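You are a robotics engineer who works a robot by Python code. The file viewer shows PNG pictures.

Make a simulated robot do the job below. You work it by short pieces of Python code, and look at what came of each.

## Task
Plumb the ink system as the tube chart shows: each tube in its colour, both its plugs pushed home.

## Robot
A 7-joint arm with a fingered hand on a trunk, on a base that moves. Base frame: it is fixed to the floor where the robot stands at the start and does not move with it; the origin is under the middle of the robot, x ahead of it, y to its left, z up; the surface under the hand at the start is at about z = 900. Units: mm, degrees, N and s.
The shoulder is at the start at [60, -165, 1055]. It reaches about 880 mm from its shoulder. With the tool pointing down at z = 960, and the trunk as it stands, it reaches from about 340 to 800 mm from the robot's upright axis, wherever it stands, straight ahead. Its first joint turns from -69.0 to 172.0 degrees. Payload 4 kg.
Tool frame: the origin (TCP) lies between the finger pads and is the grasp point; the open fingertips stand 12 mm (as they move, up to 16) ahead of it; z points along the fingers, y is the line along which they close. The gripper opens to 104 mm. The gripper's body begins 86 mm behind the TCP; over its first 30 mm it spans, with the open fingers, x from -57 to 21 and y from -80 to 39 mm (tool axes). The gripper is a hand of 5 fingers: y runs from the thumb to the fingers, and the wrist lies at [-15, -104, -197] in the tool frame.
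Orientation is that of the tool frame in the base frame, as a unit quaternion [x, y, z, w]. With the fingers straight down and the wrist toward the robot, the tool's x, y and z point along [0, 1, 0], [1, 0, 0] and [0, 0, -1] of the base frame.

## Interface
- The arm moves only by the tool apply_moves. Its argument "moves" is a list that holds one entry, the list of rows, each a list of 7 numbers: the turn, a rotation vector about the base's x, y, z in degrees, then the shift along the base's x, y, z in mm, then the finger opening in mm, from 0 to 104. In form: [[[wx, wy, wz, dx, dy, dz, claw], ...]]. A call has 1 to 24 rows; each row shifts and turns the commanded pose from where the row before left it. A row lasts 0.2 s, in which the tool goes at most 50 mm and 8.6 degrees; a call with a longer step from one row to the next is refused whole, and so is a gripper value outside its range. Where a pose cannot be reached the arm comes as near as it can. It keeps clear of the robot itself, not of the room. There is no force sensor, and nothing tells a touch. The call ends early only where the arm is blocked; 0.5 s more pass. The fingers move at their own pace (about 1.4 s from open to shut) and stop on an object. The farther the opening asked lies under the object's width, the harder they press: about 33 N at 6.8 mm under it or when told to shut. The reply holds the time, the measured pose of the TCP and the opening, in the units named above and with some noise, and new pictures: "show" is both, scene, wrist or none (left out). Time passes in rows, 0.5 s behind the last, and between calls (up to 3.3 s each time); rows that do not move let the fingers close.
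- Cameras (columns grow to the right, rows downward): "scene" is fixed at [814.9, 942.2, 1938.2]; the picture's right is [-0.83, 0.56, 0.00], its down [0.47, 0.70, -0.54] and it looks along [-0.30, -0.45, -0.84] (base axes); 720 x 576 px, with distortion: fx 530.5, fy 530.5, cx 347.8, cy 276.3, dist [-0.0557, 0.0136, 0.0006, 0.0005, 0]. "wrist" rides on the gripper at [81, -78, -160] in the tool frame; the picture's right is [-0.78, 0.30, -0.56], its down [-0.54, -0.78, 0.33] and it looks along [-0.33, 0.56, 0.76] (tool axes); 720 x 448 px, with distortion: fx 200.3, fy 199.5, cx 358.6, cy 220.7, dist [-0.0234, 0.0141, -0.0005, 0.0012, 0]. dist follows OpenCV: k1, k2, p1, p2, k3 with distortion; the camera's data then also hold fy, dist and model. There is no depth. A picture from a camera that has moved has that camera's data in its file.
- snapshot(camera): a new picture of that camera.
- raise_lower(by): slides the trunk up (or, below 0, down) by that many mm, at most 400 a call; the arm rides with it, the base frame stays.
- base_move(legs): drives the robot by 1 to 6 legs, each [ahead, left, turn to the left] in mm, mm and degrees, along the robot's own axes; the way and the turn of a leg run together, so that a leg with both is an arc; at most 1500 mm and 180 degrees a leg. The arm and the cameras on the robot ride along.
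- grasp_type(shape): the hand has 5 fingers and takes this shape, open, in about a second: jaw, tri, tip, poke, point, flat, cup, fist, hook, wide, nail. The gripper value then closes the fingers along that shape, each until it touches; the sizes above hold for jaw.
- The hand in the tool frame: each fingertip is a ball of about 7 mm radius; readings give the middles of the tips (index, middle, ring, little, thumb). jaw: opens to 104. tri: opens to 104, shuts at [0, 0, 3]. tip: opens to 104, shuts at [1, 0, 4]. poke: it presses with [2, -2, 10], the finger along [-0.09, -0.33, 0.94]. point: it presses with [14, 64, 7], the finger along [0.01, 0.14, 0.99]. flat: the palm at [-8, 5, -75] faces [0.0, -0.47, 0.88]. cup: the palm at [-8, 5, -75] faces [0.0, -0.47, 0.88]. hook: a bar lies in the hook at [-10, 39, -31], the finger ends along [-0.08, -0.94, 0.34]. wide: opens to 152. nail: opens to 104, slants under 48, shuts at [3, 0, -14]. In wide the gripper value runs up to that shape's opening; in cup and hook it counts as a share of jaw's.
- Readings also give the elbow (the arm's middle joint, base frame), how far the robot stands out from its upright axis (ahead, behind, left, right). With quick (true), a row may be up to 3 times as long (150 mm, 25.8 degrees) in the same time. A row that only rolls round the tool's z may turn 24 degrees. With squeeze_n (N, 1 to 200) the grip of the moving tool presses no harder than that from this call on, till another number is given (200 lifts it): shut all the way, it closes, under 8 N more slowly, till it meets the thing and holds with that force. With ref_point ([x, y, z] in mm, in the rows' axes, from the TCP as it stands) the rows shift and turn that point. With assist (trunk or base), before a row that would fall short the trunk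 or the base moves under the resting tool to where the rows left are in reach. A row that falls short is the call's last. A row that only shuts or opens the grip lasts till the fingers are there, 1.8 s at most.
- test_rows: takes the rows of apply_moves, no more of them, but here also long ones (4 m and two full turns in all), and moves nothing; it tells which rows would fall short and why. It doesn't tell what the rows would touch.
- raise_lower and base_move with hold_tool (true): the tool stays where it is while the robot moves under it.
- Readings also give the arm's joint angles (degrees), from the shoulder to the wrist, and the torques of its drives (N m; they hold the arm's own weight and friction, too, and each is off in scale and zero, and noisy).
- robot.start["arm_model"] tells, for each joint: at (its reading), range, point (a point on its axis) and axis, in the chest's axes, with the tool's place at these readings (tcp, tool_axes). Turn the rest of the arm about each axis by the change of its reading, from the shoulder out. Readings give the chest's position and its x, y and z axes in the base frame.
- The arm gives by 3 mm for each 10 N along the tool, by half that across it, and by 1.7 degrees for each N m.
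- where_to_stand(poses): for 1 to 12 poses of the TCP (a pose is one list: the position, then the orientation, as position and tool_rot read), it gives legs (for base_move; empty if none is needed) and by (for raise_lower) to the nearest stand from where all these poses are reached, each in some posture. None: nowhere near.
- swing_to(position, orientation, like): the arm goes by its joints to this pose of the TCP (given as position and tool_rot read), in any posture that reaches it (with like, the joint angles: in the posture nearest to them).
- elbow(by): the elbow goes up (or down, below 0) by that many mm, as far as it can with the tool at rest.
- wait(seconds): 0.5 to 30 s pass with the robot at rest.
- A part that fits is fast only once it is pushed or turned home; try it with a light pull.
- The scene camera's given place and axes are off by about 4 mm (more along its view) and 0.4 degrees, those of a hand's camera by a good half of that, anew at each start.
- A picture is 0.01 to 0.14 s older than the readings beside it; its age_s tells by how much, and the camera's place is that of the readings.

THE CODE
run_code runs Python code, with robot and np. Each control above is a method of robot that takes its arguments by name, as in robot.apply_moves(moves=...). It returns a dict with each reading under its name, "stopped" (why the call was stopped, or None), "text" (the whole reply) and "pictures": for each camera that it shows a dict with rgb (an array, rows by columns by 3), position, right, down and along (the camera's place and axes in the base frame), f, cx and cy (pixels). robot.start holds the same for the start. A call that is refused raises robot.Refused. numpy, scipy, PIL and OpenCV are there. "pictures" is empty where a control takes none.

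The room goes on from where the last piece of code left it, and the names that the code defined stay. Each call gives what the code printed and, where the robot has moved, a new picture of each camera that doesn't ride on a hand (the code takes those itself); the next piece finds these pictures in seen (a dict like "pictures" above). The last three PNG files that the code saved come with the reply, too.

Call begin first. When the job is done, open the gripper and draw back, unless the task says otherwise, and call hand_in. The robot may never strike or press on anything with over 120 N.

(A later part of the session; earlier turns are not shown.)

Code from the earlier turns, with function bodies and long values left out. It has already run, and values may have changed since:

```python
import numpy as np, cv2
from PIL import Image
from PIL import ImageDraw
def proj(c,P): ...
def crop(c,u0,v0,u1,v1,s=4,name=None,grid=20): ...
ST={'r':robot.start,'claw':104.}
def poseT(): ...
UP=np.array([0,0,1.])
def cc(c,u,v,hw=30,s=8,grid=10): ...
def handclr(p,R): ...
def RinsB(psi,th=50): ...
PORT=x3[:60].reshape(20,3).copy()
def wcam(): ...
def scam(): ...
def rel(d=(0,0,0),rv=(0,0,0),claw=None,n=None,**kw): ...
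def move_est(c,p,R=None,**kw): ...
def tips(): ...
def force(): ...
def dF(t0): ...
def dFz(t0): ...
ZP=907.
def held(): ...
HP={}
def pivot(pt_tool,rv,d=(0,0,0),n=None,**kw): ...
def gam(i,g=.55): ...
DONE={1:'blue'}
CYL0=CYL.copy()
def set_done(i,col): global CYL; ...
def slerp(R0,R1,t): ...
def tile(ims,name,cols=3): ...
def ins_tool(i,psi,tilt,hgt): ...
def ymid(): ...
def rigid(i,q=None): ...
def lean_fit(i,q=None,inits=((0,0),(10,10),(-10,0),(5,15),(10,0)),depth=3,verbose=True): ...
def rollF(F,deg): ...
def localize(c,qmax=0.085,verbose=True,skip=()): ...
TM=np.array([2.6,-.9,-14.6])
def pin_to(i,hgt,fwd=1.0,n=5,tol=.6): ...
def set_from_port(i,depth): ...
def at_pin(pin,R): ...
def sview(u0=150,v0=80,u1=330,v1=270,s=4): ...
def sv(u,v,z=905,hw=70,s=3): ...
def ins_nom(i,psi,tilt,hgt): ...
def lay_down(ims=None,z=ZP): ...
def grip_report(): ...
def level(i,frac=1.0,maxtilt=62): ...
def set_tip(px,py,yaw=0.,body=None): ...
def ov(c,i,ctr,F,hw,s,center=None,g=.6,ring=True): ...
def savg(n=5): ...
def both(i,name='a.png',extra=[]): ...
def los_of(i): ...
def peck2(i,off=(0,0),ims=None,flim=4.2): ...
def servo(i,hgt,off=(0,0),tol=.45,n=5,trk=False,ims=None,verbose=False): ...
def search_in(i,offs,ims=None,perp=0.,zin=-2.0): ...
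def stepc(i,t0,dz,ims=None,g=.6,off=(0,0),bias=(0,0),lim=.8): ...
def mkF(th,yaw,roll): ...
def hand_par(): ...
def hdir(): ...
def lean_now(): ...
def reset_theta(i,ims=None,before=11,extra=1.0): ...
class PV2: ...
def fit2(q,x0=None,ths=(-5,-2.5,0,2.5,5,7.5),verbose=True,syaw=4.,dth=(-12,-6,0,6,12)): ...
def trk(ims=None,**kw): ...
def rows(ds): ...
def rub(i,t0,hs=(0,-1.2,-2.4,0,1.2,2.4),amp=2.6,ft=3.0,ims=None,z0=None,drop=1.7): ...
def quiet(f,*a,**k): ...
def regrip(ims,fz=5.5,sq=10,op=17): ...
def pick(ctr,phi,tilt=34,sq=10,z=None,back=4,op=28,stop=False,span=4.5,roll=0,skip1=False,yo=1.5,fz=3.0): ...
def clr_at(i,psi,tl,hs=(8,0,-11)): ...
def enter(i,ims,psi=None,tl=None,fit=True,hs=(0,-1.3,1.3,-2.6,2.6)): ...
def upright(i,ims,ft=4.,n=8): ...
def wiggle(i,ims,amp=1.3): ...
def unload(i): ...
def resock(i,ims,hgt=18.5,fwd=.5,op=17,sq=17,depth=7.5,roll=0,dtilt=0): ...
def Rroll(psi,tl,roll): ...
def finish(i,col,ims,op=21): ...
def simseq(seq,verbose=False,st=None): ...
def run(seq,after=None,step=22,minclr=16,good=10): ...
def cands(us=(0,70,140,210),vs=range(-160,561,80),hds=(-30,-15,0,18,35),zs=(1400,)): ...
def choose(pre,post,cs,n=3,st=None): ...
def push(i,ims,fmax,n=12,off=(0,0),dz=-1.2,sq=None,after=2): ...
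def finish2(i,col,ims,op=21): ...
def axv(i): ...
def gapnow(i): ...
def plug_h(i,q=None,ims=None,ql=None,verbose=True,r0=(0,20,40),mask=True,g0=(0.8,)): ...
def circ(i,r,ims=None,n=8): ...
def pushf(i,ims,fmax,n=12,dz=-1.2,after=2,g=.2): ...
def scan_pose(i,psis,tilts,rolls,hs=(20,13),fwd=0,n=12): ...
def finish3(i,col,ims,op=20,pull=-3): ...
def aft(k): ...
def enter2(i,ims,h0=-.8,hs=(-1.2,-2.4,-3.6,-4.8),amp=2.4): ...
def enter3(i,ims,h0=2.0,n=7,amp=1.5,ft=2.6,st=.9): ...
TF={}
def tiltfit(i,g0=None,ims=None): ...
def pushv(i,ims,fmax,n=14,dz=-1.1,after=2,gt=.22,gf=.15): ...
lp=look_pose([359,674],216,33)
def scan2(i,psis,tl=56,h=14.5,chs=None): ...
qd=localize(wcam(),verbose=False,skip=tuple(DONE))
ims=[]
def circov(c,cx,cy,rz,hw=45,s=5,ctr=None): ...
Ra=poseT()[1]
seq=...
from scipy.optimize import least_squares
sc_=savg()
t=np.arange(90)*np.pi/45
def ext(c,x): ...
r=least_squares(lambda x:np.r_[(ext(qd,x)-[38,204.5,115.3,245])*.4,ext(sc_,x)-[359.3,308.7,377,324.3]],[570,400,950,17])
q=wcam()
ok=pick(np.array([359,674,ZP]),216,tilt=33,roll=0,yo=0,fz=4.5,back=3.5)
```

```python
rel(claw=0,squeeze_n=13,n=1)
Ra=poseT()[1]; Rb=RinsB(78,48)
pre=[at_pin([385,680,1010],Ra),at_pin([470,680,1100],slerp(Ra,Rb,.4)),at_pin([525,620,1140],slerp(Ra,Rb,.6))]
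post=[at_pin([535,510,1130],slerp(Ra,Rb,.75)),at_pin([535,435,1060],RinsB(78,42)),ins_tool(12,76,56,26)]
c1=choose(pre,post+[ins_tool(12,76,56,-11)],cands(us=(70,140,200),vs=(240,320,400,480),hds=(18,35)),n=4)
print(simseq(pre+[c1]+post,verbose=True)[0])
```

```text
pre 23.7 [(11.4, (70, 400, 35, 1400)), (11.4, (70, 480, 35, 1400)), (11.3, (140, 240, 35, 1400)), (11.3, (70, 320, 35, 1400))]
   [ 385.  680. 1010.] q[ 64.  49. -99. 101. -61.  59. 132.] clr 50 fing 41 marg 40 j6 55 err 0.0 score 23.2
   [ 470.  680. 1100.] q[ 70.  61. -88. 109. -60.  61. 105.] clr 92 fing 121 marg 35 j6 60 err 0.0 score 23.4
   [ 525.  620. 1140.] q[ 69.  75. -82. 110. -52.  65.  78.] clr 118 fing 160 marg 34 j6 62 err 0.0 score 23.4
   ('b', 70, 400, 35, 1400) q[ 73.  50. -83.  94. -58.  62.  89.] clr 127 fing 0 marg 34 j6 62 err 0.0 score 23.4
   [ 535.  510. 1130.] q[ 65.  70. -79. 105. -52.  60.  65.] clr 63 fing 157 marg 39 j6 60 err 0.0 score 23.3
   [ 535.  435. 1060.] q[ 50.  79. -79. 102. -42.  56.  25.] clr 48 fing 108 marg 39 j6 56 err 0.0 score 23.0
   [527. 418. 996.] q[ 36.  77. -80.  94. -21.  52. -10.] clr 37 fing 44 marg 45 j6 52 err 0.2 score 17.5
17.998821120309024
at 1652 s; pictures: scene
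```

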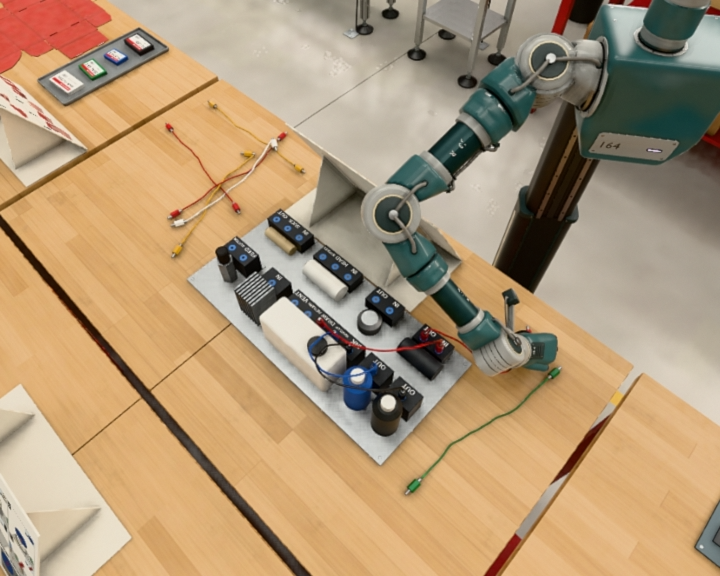

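```python
ims=[]
def aft(k):
    if k in (2,4,5): ims.append(crop(scam(),350,230,590,470,2))
    print(k,ST['r']['opening'],end='; '); return held()
ok=run(pre+[('b',90,360,35,1400)]+post,after=aft,good=20)
q=trk(ims); print(rigid(12,q),lean_now()); tile(ims,'a.png',3); Image.fromarray(q['rgb']).resize((1440,896)).save('w.png')
```

```text
0 9.2; 1 9.7; 2 9.7; 3 9.7; 4 9.7; 5 9.7; 6 9.6; t 1668.5 tcp [530.   431.09 988.9 ] q [ 33.  74. -74.  99. -28.  46.  -3.] elb [ 467.   32. 1302.] open 9.6 clr [36. 44.] chest [  92.  360. 1395.]
  fit2 [(77, -5.0, 111), (72, -2.5, 100), (68, 0.0, 95), (64, 2.5, 100), (58, 5.0, 103), (54, 7.5, 111)]
  grip: along 4.6 shallow 5.5 theta 68.4 yaw 0.1 off flats 29
     tip [25.94 -1.53  0.75]
[-1.71 -3.4  26.39] 11.919376749574516
at 1669 s; pictures: scene, a.png, w.png
```

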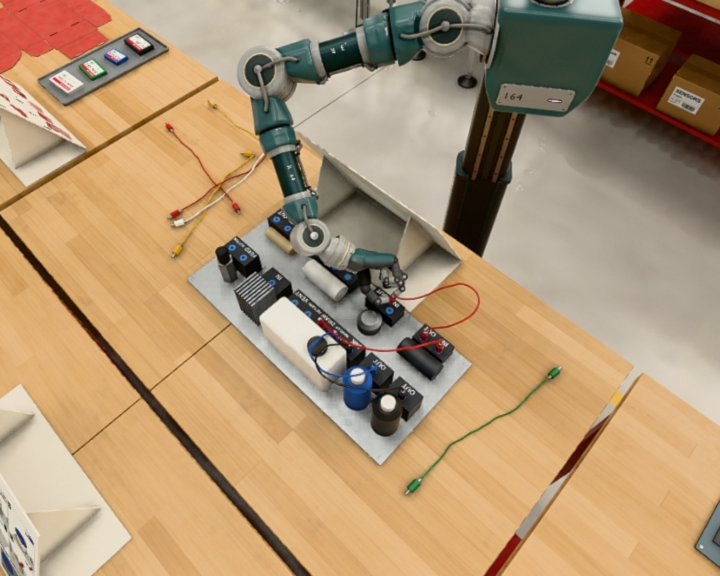

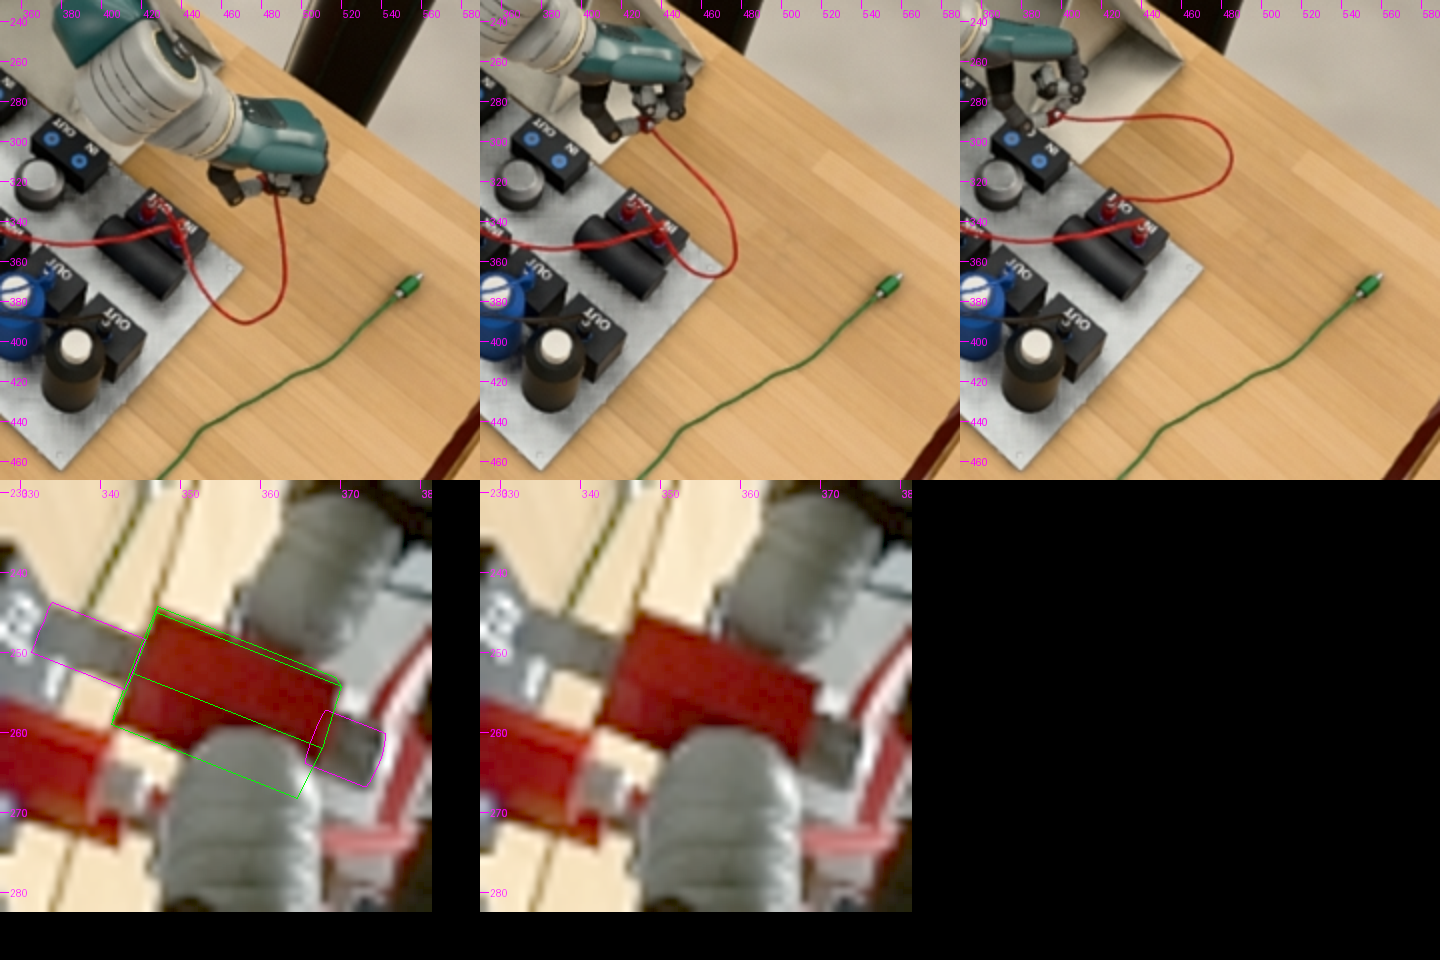

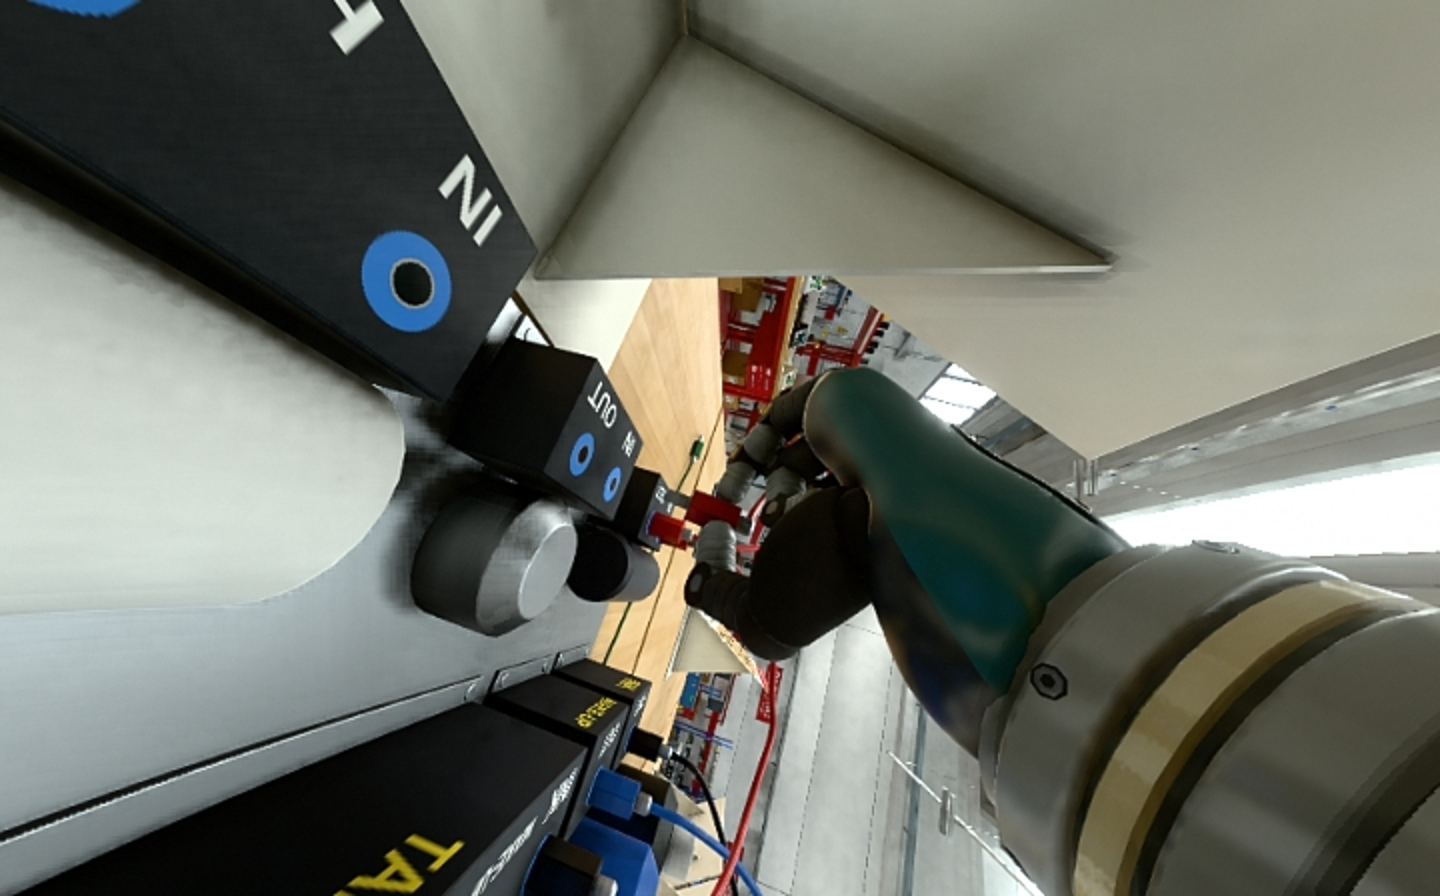

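```python
clr_at(12,76,60,hs=(0,-5))
def enter3(i,ims,h0=1.5,n=7,amp=1.5,ft=2.6,st=.9,zin=-2.8):
    h=hdir(); y=np.cross(UP,h); TF.pop(i,None)
    servo(i,7,h0*h[:2],tol=.9,n=5); print('  ',rigid(i),'lean',round(lean_now(),1))
    d,f=peck2(i,h0*h[:2],ims,flim=2.2); t0=HP['t0']
    if d[2]<-3.0: print('IN by peck'); return True
    for k in range(n):
        e=-st*h-np.clip(d@y,-1,1)*y*.5; dz=np.clip((f-ft)*.6,-1.2,1.2)
        rows([e*.5+dz*UP,y*amp,e*.5,-y*amp,-y*amp,0*y,y*amp]); d=rigid(i); f=dFz(t0)
        if f<ft-1: rel([0,0,-min(2,(ft-f)*.8)]); d=rigid(i); f=dFz(t0)
        print('  h %.1f y %.1f z %.1f F %.1f'%(d@h,d@y,d[2],f)); ims.append(gam(cc(HP['ql'],354,254,22,9),.55))
        if d[2]+(f-ft)*.25<zin: return True
    return False
move_est(wcam(),*ins_tool(12,76,60,12)); rel()
ims=[]; ok=enter3(12,ims); print(ok); x,e=tiltfit(12,8.5,ims); print(x.round(1),round(e)); tile(ims,'a.png',5)
```

```text
76 60 0 fing [18, 18, 21, 37, 38, 40, 37, 56, 74, 73, 82, 59, 19, 34, 35, 45, 48] rest 12.0 chart 30.0 4
   76 60 -5 fing [13, 13, 16, 33, 33, 35, 32, 51, 69, 68, 77, 54, 14, 29, 31, 40, 43] rest 7.0 chart 28.0 4
   [0.35 2.22 7.4 ] lean 8.6
  peck: contact los 0.9 perp -1.3 z -0.2 | end z -0.2 F 2.5
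  h 1.4 y 0.5 z -2.1 F 2.3
  h -0.3 y -0.3 z -1.6 F 2.9
  h -1.2 y 0.0 z -2.7 F 4.9
  h -1.2 y -0.5 z -2.7 F 4.5
  h -1.5 y 0.7 z -3.2 F 4.1
True
[  7.7   0.4   4.5 -12.9  -0.5] 77
at 1687 s; pictures: scene, a.png
```

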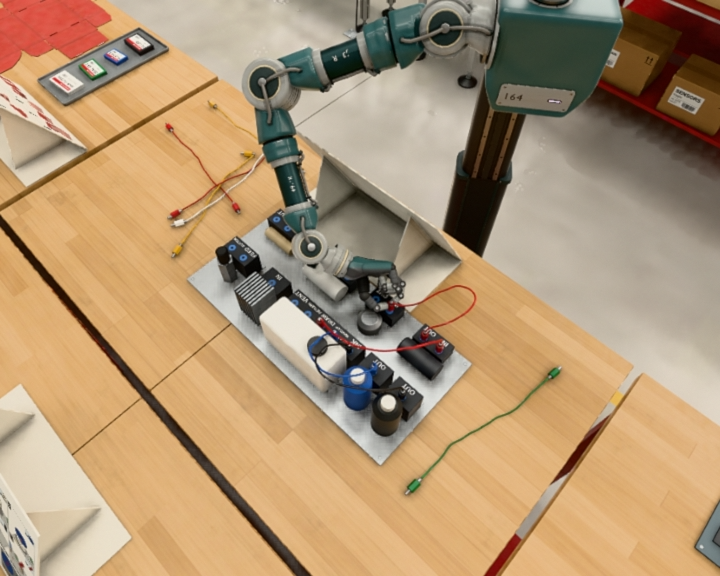

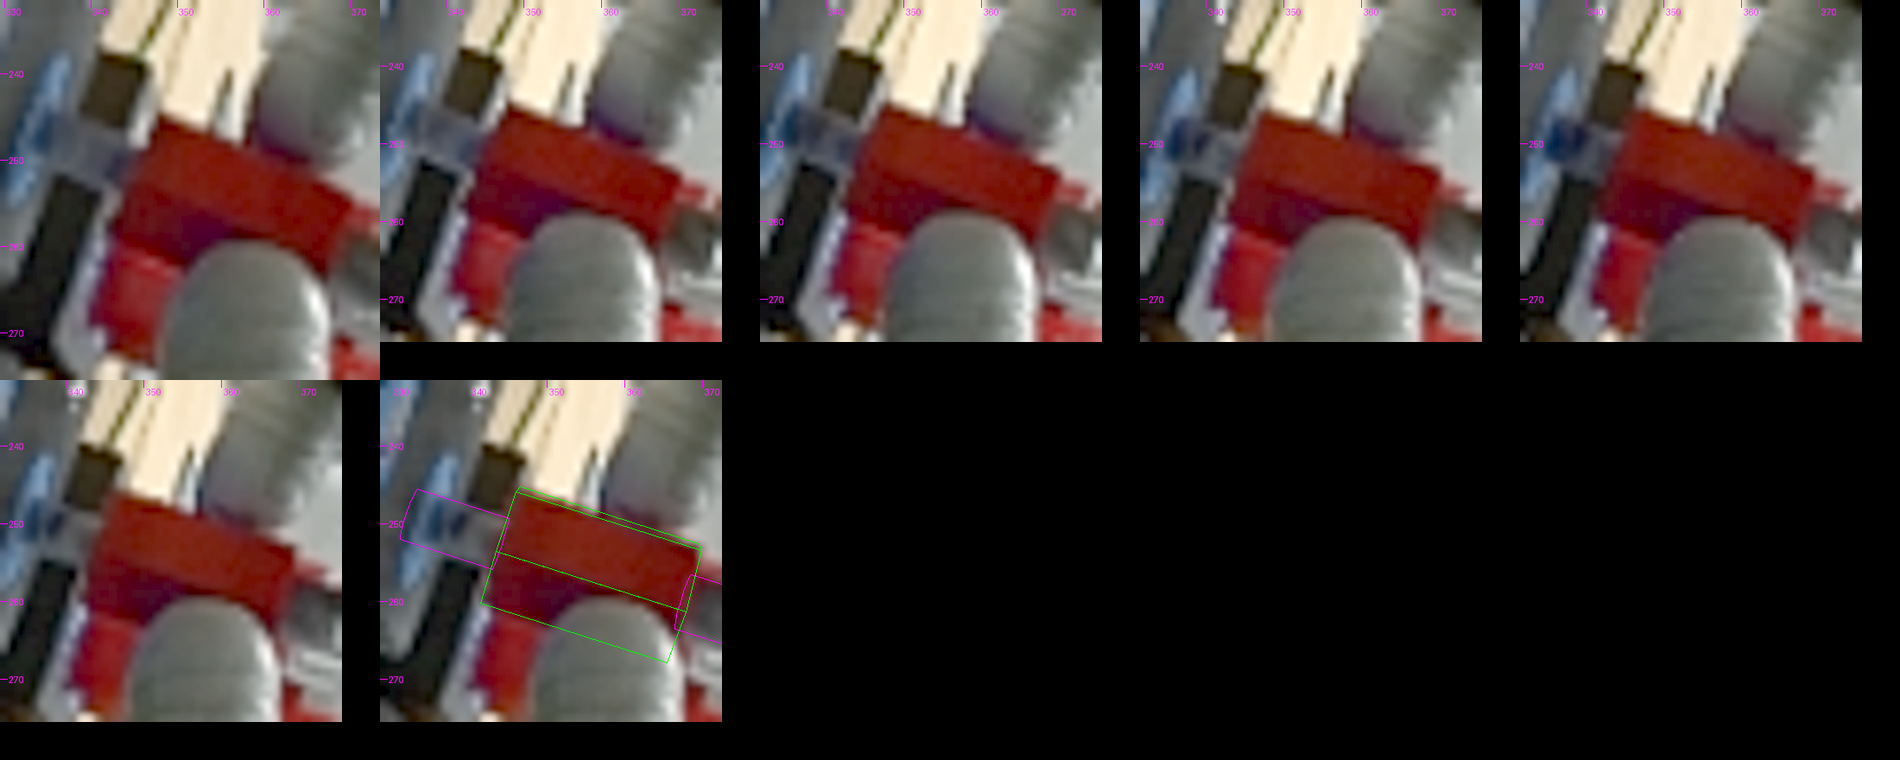

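```python
def seat(i,ims,dtilt=5,sq=16,fmax=17):
    t0=HP['t0']; l=los_of(i)*[1,1,0]; l/=np.linalg.norm(l)
    for k in range(7):
        x=TF[i]; f=dFz(t0)
        if x[0]<5.8 or f>7.5: break
        p,R=HP['p'],HP['R']; e=(p+R@(HP['c']-HP['F'][:,0])-PORT[i])@l
        m=-np.clip(x[1]*.2,-.8,.8)*HP['pe']-np.clip(.3*e+.1*x[2],-.9,.9)*l
        rel([m[0],m[1],-.9 if f<6 else -.3]); d=rigid(i); x,er=tiltfit(i,ims=ims); print('  F %.1f z %.1f'%(dFz(t0),d[2]),x.round(1),round(e,1))
    if TF[i][0]>7: print('not deep enough'); return 9
    if dtilt:
        h=hdir(); rel([0,0,2]); pivot(HP['c']-3*HP['F'][:,0],np.cross(UP,h)*dtilt,n=4); rigid(i)
    rel(claw=0,squeeze_n=sq,n=1)
    return pushv(i,ims,fmax)
ims=[]; g=seat(12,ims); tile(ims[-10:],'a.png',5)
```

```text
F 5.2 z -2.9 [  8.5  -0.3   2.4 -12.2  -0.1] 2.0
  F 5.6 z -4.3 [  6.8   0.9   1.6 -12.1  -0.3] 0.8
  F 5.2 z -5.5 [  5.5   0.3   0.9 -12.5  -0.5] 0.7
  F 1.4 z -3.7 gap 6.2 tilt 0.4 -2.2 e 97 [-1.2 -0.6  2. ] op 9.2 ix 4.2 th 3.3
  F 3.7 z -4.3 gap 6.4 tilt 1.0 -2.5 e 67 [-1.  -0.9  4.6] op 9.7 ix 3.0 th 2.8
  F 2.5 z -6.3 gap 5.8 tilt -0.3 -2.2 e 100 [-0.  -0.2  2.6] op 9.4 ix 5.6 th 2.8
  F 5.4 z -6.8 gap 5.4 tilt 1.3 -0.8 e 81 [-2.7 -1.   6.6] op 8.9 ix 10.5 th 2.8
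at 1695 s; pictures: scene, a.png
```

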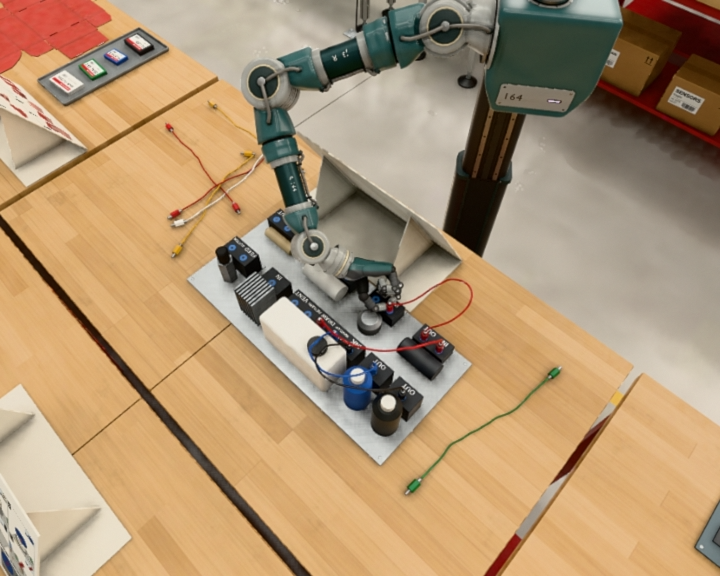

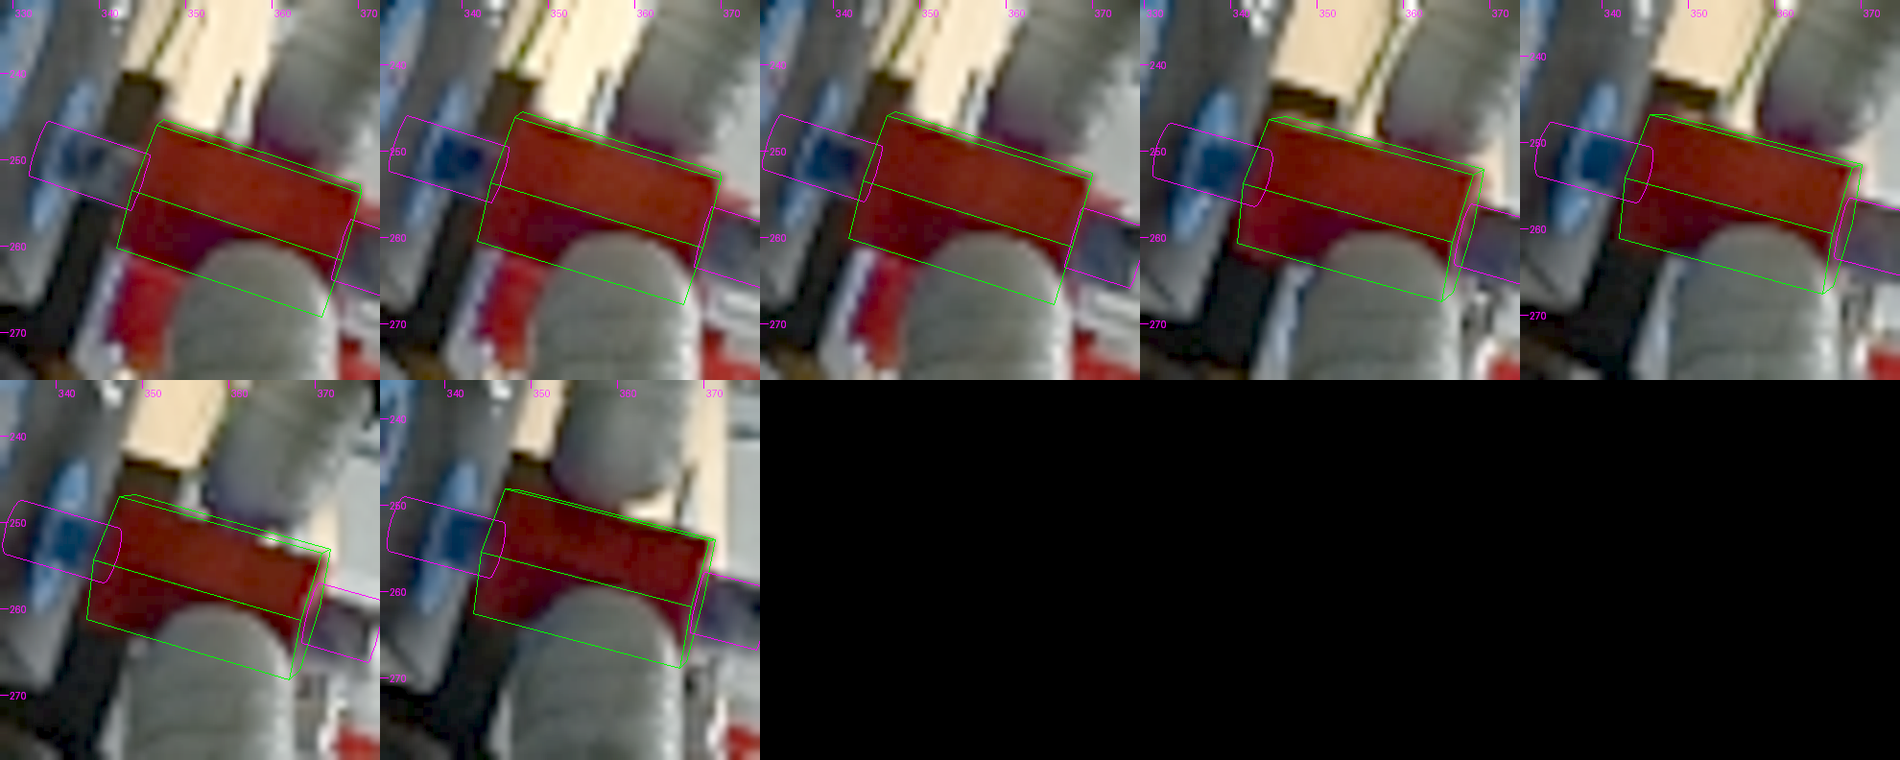

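```python
def resock2(i,ims,hgt=19.5,fwd=.8,roll=0,dtilt=0,sq=15,op=18):
    unload(i); rel(claw=op,n=2); rigid(i)
    if roll or dtilt: h=hdir(); pivot(TM,h*roll+np.cross(UP,h)*-dtilt,d=[0,0,2])
    quiet(pin_to,i,hgt,fwd); print('  pin at',HP['p']+HP['R']@TM-PORT[i]); x,e=tiltfit(i,g0=TF[i][0] if i in TF else 5.,ims=ims); print('  free',x.round(1)); HP['t0']=t0=force()[0]
    rel(claw=0,squeeze_n=sq); rel(n=2); print('  ',tips(),dF(t0).round(1))
    for k in range(2):
        F=dF(t0)
        if np.abs(F).max()>2.5: rel(np.clip(F*.35,-2,2))
    set_from_port(i,11-x[0])
ims=[]; resock2(12,ims,roll=2); g=pushv(12,ims,17); tile(ims[:1]+ims[-9:],'a.png',5)
```

```text
pin at [-0.32  0.54 20.05]
  free [ 5.7 -3.7 -0.4 20.7 -0.1]
   (9.0, [2.9, 11.6, -13.4], [3.8, -12.0, -16.1]) [ 0.3  1.3 -0.4]
  F 1.1 z -5.3 gap 5.9 tilt -1.4 -1.6 e 88 [ 0.7 -0.4  1.3] op 9.0 ix 2.9 th 3.8
  F 4.3 z -5.6 gap 5.9 tilt -0.7 -1.5 e 89 [0.2 0.9 3.6] op 9.0 ix 2.9 th 2.2
  F 4.0 z -5.7 gap 5.8 tilt -0.1 -1.6 e 92 [ 1.7 -0.5  4.2] op 9.0 ix 2.9 th 2.2
  F 6.5 z -5.9 gap 6.0 tilt 0.0 -2.4 e 92 [0.2 0.5 6. ] op 8.8 ix 2.9 th 2.2
  F 8.4 z -6.6 gap 5.8 tilt 0.1 -2.2 e 88 [0.4 0.7 7.8] op 8.8 ix 2.9 th 2.2
  F 10.3 z -6.8 gap 6.0 tilt 0.4 -3.0 e 87 [0.1 0.6 9.8] op 8.9 ix 3.3 th 1.4
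  F 12.7 z -6.8 gap 6.6 tilt -0.6 -2.4 e 90 [ 0.2  0.7 12.2] op 9.1 ix 3.3 th 1.4
  F 13.8 z -7.1 gap 6.4 tilt -0.4 -3.1 e 75 [-0.2  1.2 13. ] op 9.2 ix 3.3 th 1.4
  F 14.8 z -8.0 gap 5.6 tilt -0.8 -2.5 e 72 [ 0.2  0.8 14.1] op 9.2 ix 3.3 th 1.4
  F 15.4 z -8.3 gap 5.4 tilt -1.1 -2.8 e 76 [ 0.1  0.2 15.2] op 9.2 ix 3.3 th 1.4
  F 16.5 z -8.9 gap 5.6 tilt -0.4 -2.8 e 78 [ 1.4 -0.8 16.9] op 9.4 ix 3.3 th 0.6
  F 17.0 z -9.2 gap 5.5 tilt 0.0 -2.9 e 79 [ 2.4  0.3 16.5] op 9.4 ix 3.3 th 0.6
at 1708 s; pictures: scene, a.png
```

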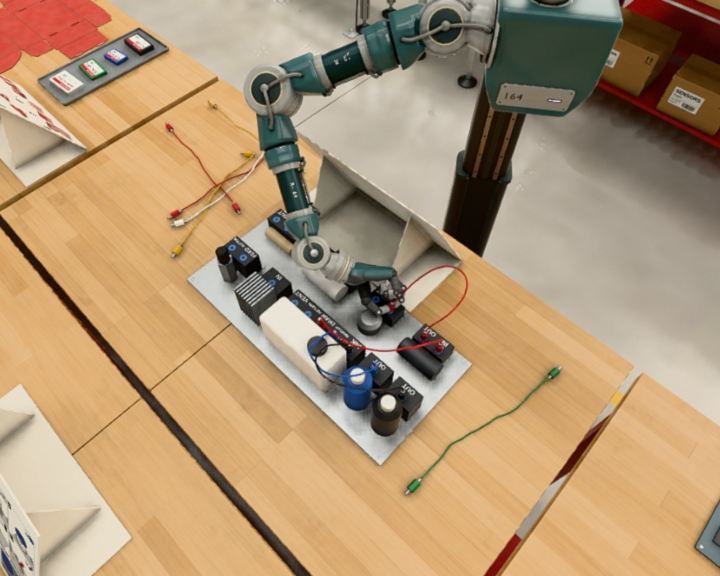

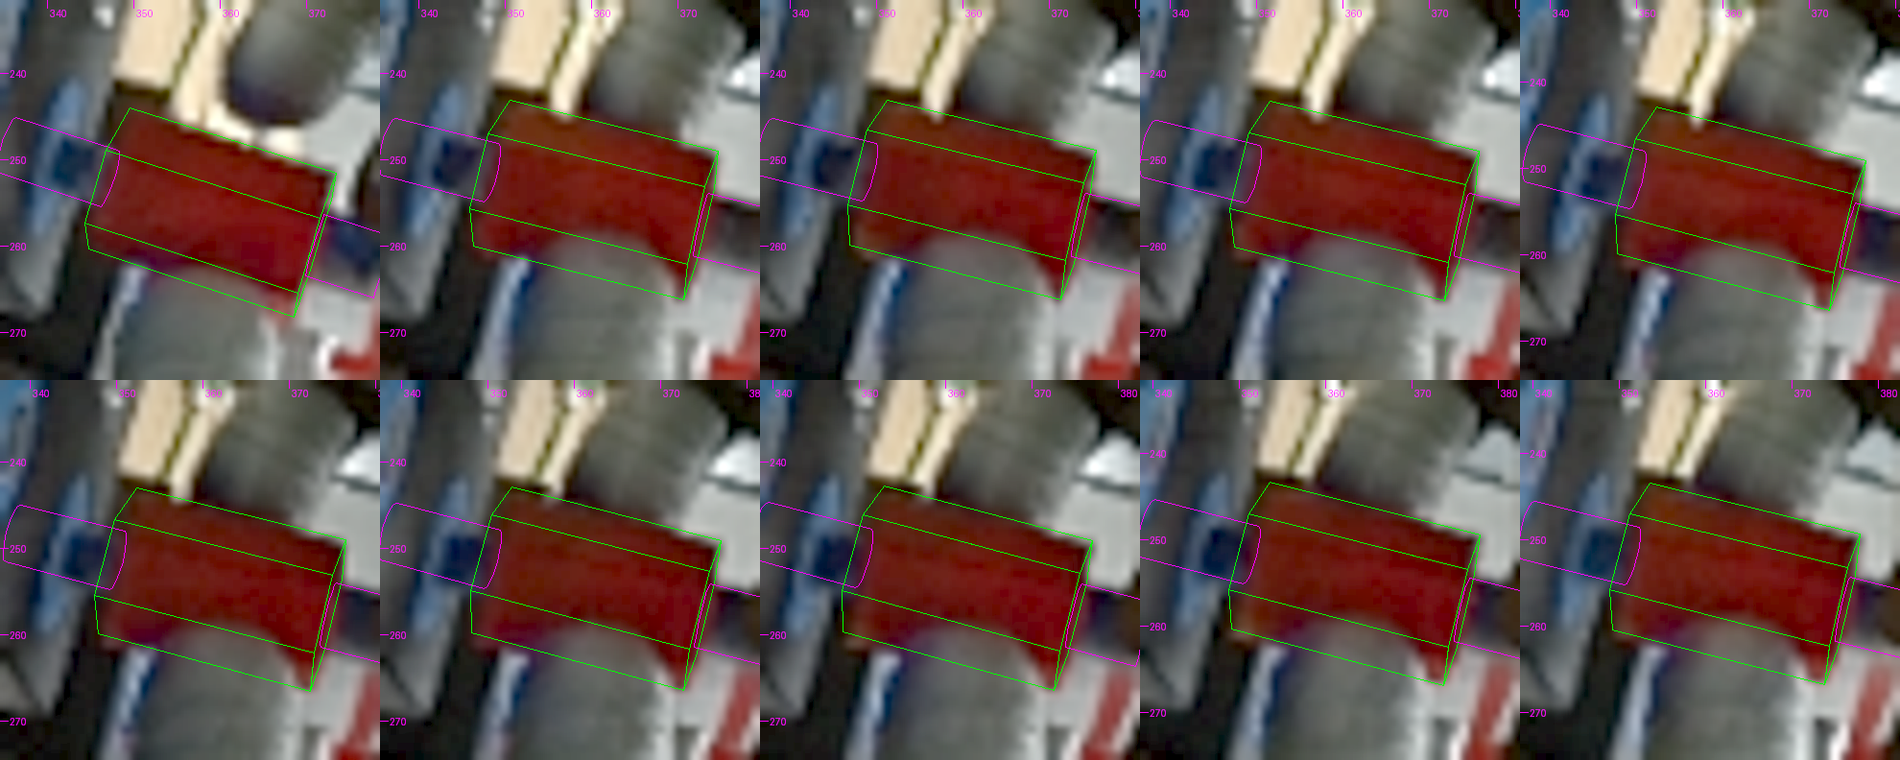

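```python
def pushv(i,ims,fmax,n=18,dz=-1.1,after=2,gt=.22,gl=.3,fhold=8.5):
    t0=HP['t0']; rigid(i); x,e=tiltfit(i); left=None; F=dF(t0); f=dFz(t0); l=los_of(i)*[1,1,0]; l/=np.linalg.norm(l)
    for k in range(n):
        pe=HP['pe']; m=-np.clip(x[1]*gt,-.9,.9)*pe+np.clip(-(x[2]-.4)*gl+(F@l)*.05,-.9,.9)*l
        bad=(abs(x[1])>2 or abs(x[2]-.4)>1.6) and x[0]>4.6
        z=dz if not bad else np.clip((f-fhold)*.5,dz,2.0)
        if left is not None: m*=.3
        rel([m[0],m[1],z]); d=rigid(i)[2]; f=dFz(t0); F=dF(t0); x,e=tiltfit(i,ims=ims); ft=ST['r']['fingertips']
        print('  F %.1f z %.1f gap %.1f tilt %.1f %.1f e %d'%(f,d,x[0],x[1],x[2],e),F.round(1),'op',ST['r']['opening'],'ix',ft[0][0],'th',ft[4][0])
        if left is not None:
            left-=1
            if (left<=0 and f>11.5) or f>13.5 or left<-2: break
        elif x[0]<1.5: left=after; print('  HOME')
        if (f>fmax and not bad) or f>fmax+2 or ft[0][0]>7.5 or ST['r']['opening']<4.5: break
    return x[0]
ims=[]; g=pushv(12,ims,17); tile(ims[-10:],'a.png',5)
```

```text
F 13.9 z -10.1 gap 4.9 tilt 1.5 -1.5 e 60 [ 1.9  0.3 13.4] op 9.4 ix 3.3 th 0.6
  F 9.9 z -9.1 gap 5.2 tilt -0.7 -3.3 e 72 [ 1.4 -1.2 10.5] op 9.3 ix 3.3 th 0.6
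  F 8.0 z -8.9 gap 5.2 tilt -0.4 -3.7 e 78 [ 1.5 -3.1 10.1] op 9.3 ix 3.3 th 1.3
  F 7.5 z -9.3 gap 4.9 tilt 0.6 -3.4 e 77 [ 2.3 -3.3  9.7] op 9.3 ix 3.3 th 1.3
  F 6.4 z -9.5 gap 4.8 tilt 0.8 -2.3 e 74 [ 3.8 -5.4  9.9] op 9.4 ix 3.3 th 1.3
  F 8.5 z -9.1 gap 5.1 tilt -2.3 -2.1 e 85 [ 3.5 -5.3 12. ] op 10.0 ix 3.3 th 1.3
  F 8.1 z -9.0 gap 5.4 tilt -1.5 -1.7 e 63 [ 2.8 -6.5 12.6] op 9.9 ix 3.3 th 1.3
  F 7.5 z -9.1 gap 5.3 tilt -1.7 -2.1 e 68 [ 4.8 -6.1 11.5] op 9.9 ix 3.3 th 1.3
  F 9.4 z -9.4 gap 5.1 tilt -1.1 -1.8 e 64 [ 4.4 -7.3 14.3] op 9.9 ix 4.6 th 1.3
  F 9.4 z -9.5 gap 5.2 tilt -1.1 -3.1 e 68 [ 4.9 -7.  14. ] op 10.0 ix 4.3 th 1.3
  F 7.2 z -10.3 gap 4.4 tilt -1.5 4.2 e 65 [ 6.  -7.6 12.1] op 10.0 ix 4.3 th 1.3
  F 10.6 z -10.2 gap 4.8 tilt 1.0 3.3 e 62 [ 5.8 -6.1 14.3] op 10.1 ix 4.3 th 1.3
  F 9.4 z -10.4 gap 4.4 tilt -1.5 4.3 e 67 [ 5.3 -3.6 11.4] op 10.0 ix 4.3 th 0.9
  F 10.4 z -10.4 gap 4.3 tilt -2.1 4.6 e 66 [ 4.3 -5.6 14.1] op 10.0 ix 4.3 th 0.6
  F 14.1 z -10.7 gap 4.5 tilt 1.1 3.6 e 68 [ 4.6 -3.1 15.8] op 10.0 ix 4.3 th -0.1
  F 16.3 z -10.9 gap 4.6 tilt 0.9 3.9 e 72 [ 3.2 -1.7 17.1] op 10.0 ix 4.5 th -0.1
  F 13.6 z -10.7 gap 4.8 tilt 2.4 3.1 e 64 [ 3.9 -0.3 13.3] op 9.8 ix 3.3 th -0.1
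  F 9.7 z -10.0 gap 4.9 tilt 2.1 2.5 e 72 [1.9 0.9 8.7] op 9.2 ix 3.7 th -0.4
at 1714 s; pictures: scene, a.png
```

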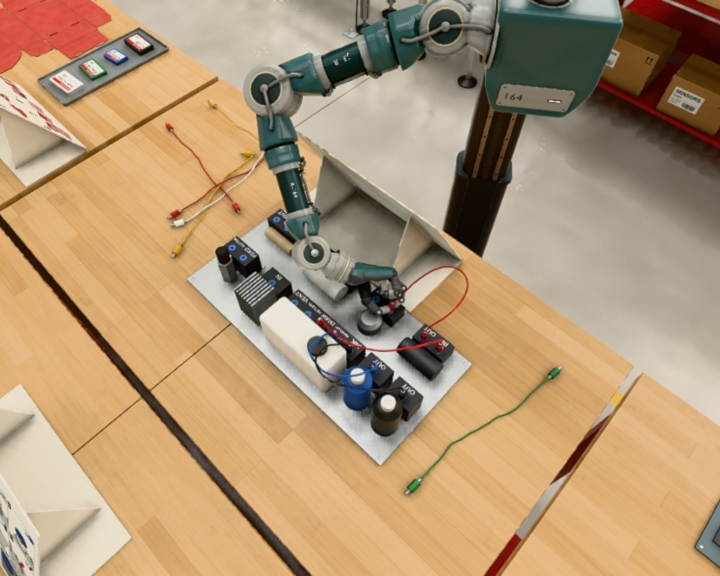

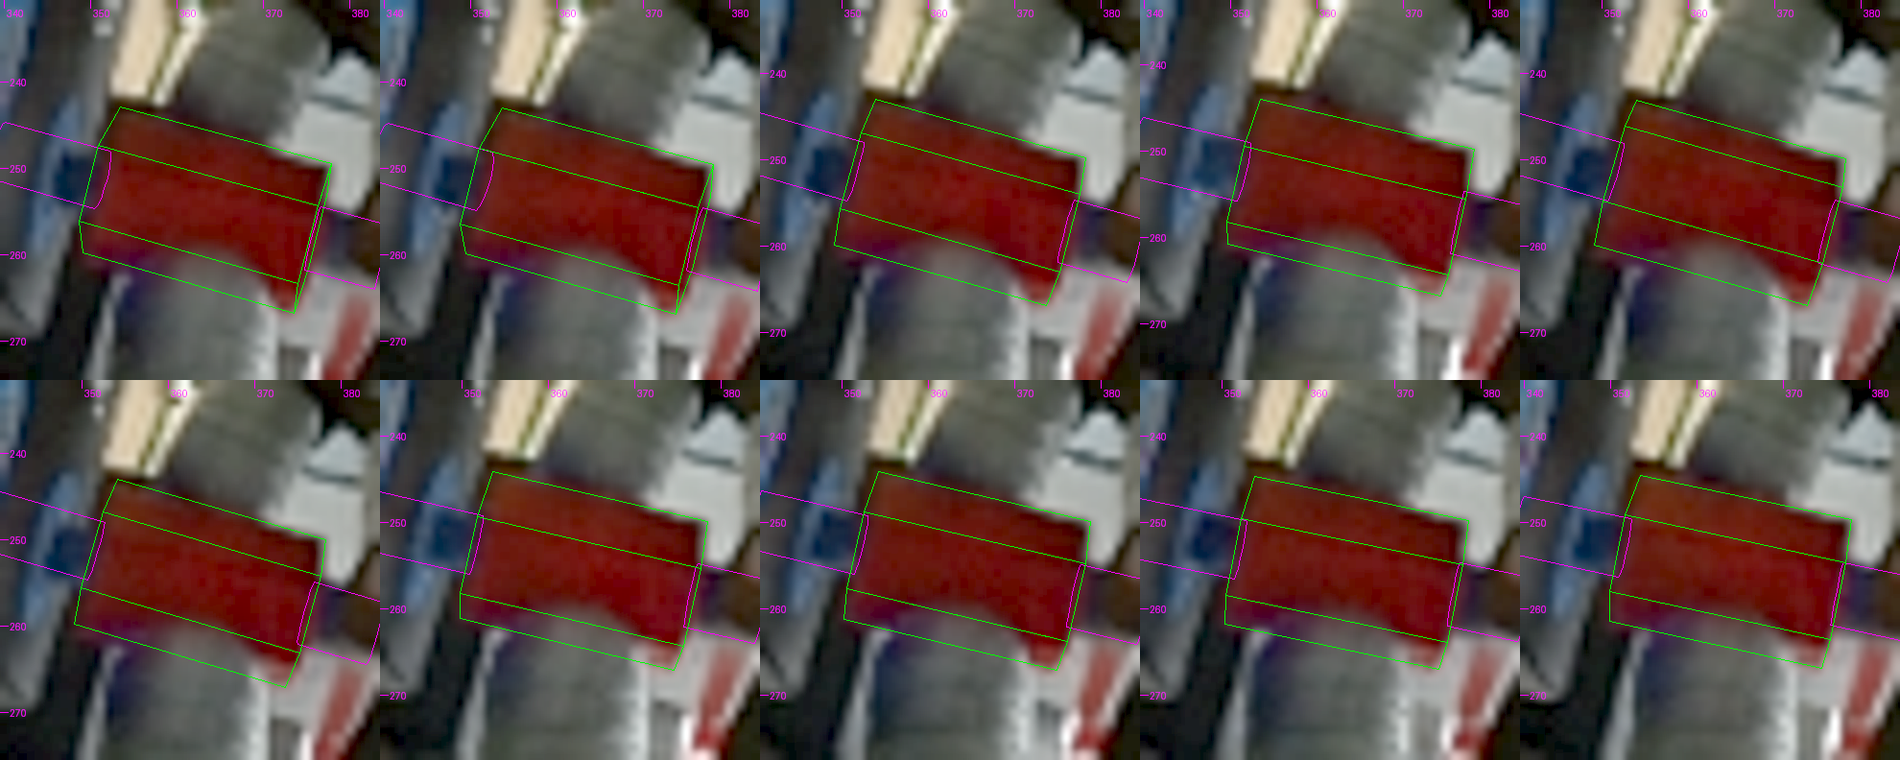

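```python
def pushv(i,ims,fmax,n=16,dz=-1.1,after=2,gt=.2,gf=.17):
    t0=HP['t0']; rigid(i); x,e=tiltfit(i); left=None; F=dF(t0); l=los_of(i)*[1,1,0]; l/=np.linalg.norm(l)
    for k in range(n):
        pe=HP['pe']; m=np.clip(-x[1]*gt+(F@pe)*.06,-.8,.8)*pe+np.clip((F@l)*gf,-.6,.6)*l
        if left is not None: m*=.4
        rel([m[0],m[1],dz if abs(x[1])<3 else dz*.4]); d=rigid(i)[2]; f=dFz(t0); F=dF(t0); x,e=tiltfit(i,ims=ims); ft=ST['r']['fingertips']
        print('  F %.1f z %.1f gap %.1f tilt %.1f %.1f e %d'%(f,d,x[0],x[1],x[2],e),F.round(1),'op',ST['r']['opening'],'ix',ft[0][0],'th',ft[4][0])
        if left is not None:
            left-=1
            if (left<=0 and f>11.5) or f>14 or left<-2: break
        elif x[0]<1.5: left=after; print('  HOME')
        if f>fmax or ft[0][0]>7.5 or ST['r']['opening']<4.5: break
    return x[0]
ims=[]; resock2(12,ims,hgt=19.5,fwd=.8,roll=4,dtilt=-4); print(HP['R'][:,1:].T.round(2),handclr(HP['p']-7*UP,HP['R'])[0].round()); g=pushv(12,ims,17); tile(ims[:1]+ims[-9:],'a.png',5)
```

```text
pin at [ 0.51  1.37 20.32]
  free [ 5.  -1.4  0.6  2.5  0.3]
   (7.0, [10.3, 9.9, -12.8], [2.3, -12.2, -15.1]) [-1.3  0.4  1.4]
[[-0.96  0.25  0.11]
 [ 0.13  0.77 -0.63]] [ 4.  1. 11. 31. 32. 29. 24. 45. 62. 59. 73. 51.  1. 19. 22. 35. 41. 47. 58. 63. 50. 22. 16. 53.]
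  F 0.9 z -6.1 gap 4.6 tilt 3.0 2.0 e 88 [-0.9  0.4  0.7] op 7.0 ix 10.0 th 2.3
at 1724 s; pictures: scene, a.png
```

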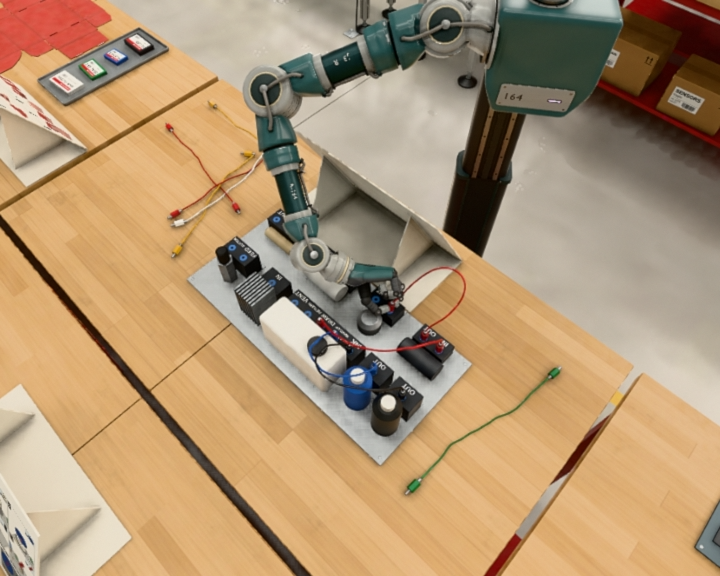

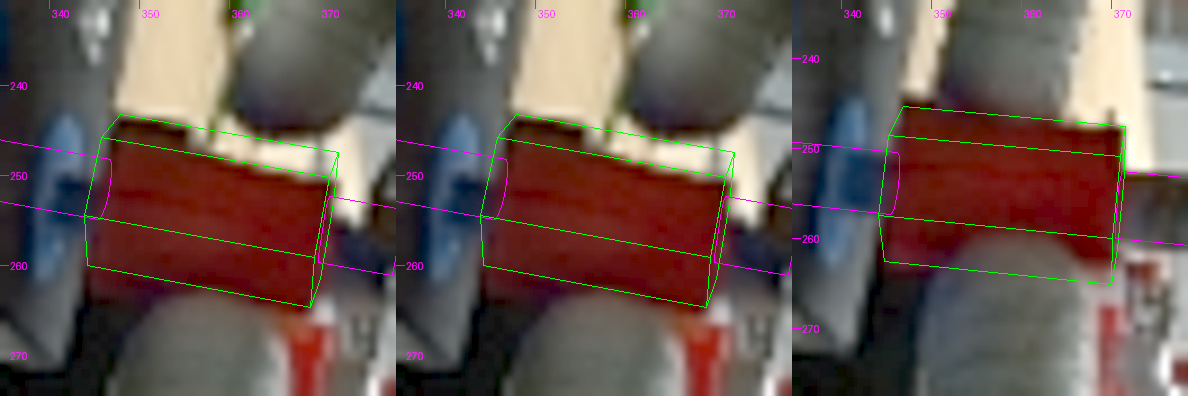

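```python
ims=[]; rel(claw=18,n=2); rigid(12); ql=HP['ql']; ims.append(ov(ql,12,PORT[12]+16*UP,None,22,9,g=.55))
quiet(pin_to,12,19.5,1.8); print(HP['p']+HP['R']@TM-PORT[12]); HP['t0']=t0=force()[0]; ims.append(ov(HP['ql'],12,PORT[12]+16*UP,None,22,9,g=.55))
rel(claw=0,squeeze_n=8); rel(n=2); print(tips(),dF(t0).round(1)); rigid(12); x,e=tiltfit(12,g0=5.,ims=ims); print(x.round(1))
rel(claw=0,squeeze_n=13); rel(n=2); print(tips(),dF(t0).round(1)); rigid(12); x,e=tiltfit(12,g0=5.,ims=ims); print(x.round(1))
tile(ims,'a.png',4)
```

```text
[-0.42  1.7  20.2 ]
(9.1, [3.3, 9.8, -14.2], [2.7, -14.4, -16.7]) [-0.4  3.1 -2.5]
[ 5.1 -1.2  1.2 14.   0.8]
(8.7, [4.7, 9.9, -14.0], [2.9, -13.1, -16.5]) [ 0.5  3.3 -1.6]
[ 5.2 -0.7  1.1 24.3  0.8]
at 1732 s; pictures: scene, a.png
```

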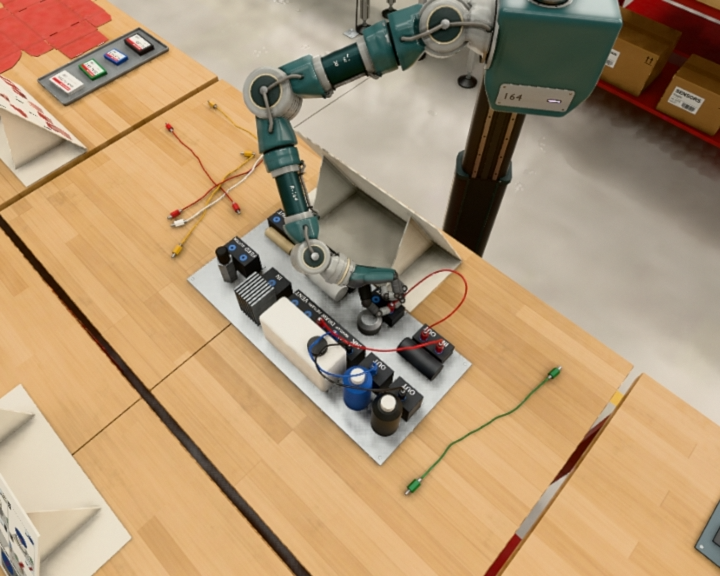

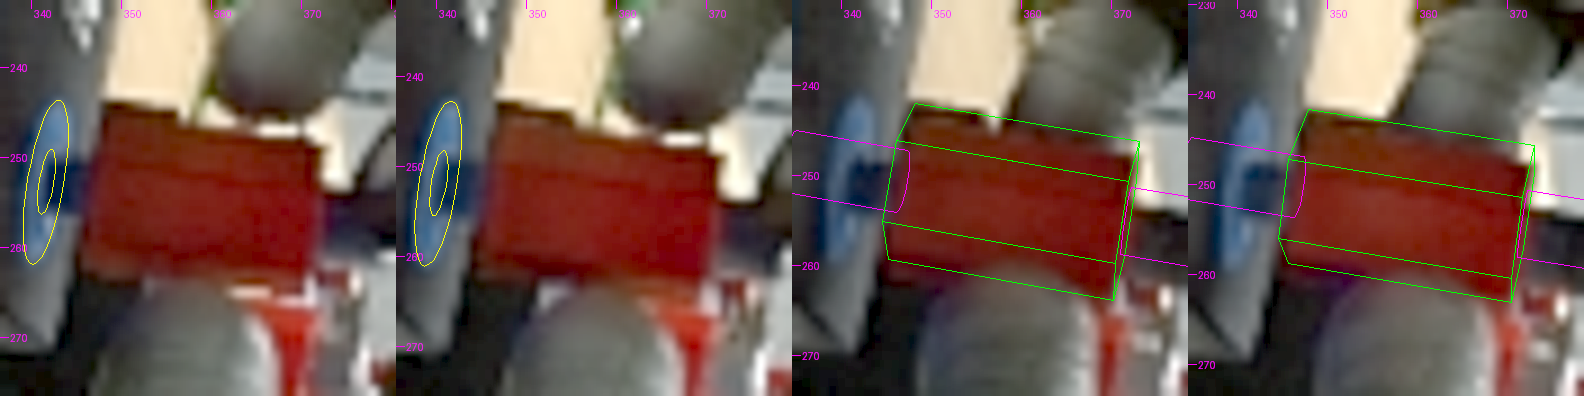

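```python
ims=[]; set_from_port(12,6); rel([0,.8,0]); pushf(12,ims,15.5,n=13); tile(ims[-10:],'a.png',5)
```

```text
F 2.8 z -6.4 [0.3 0.6 2.3] op 8.9 ix 4.7
  F 4.1 z -6.8 [-0.4  1.2  3.2] op 9.3 ix 4.7
  F 5.2 z -7.0 [-0.1  0.6  4.8] op 9.6 ix 5.1
  F 6.4 z -7.2 [-0.6  1.2  5.5] op 9.7 ix 5.1
  F 8.6 z -7.7 [ 0.1 -0.   8.6] op 10.1 ix 5.1
  F 10.5 z -8.3 [ 0.5  0.2 10.3] op 10.3 ix 5.1
  F 11.0 z -9.2 [-0.5  1.9  9.7] op 10.4 ix 5.1
  F 11.7 z -9.7 [-0.9  1.3 10.9] op 10.5 ix 5.4
  F 14.0 z -10.3 [-0.   0.3 13.8] op 10.5 ix 5.4
  F 14.4 z -10.4 [ 1.5  1.1 13.3] op 10.5 ix 5.0
  F 16.9 z -11.6 [ 0.7 -0.8 17.4] op 10.4 ix 4.6
at 1737 s; pictures: scene, a.png
```

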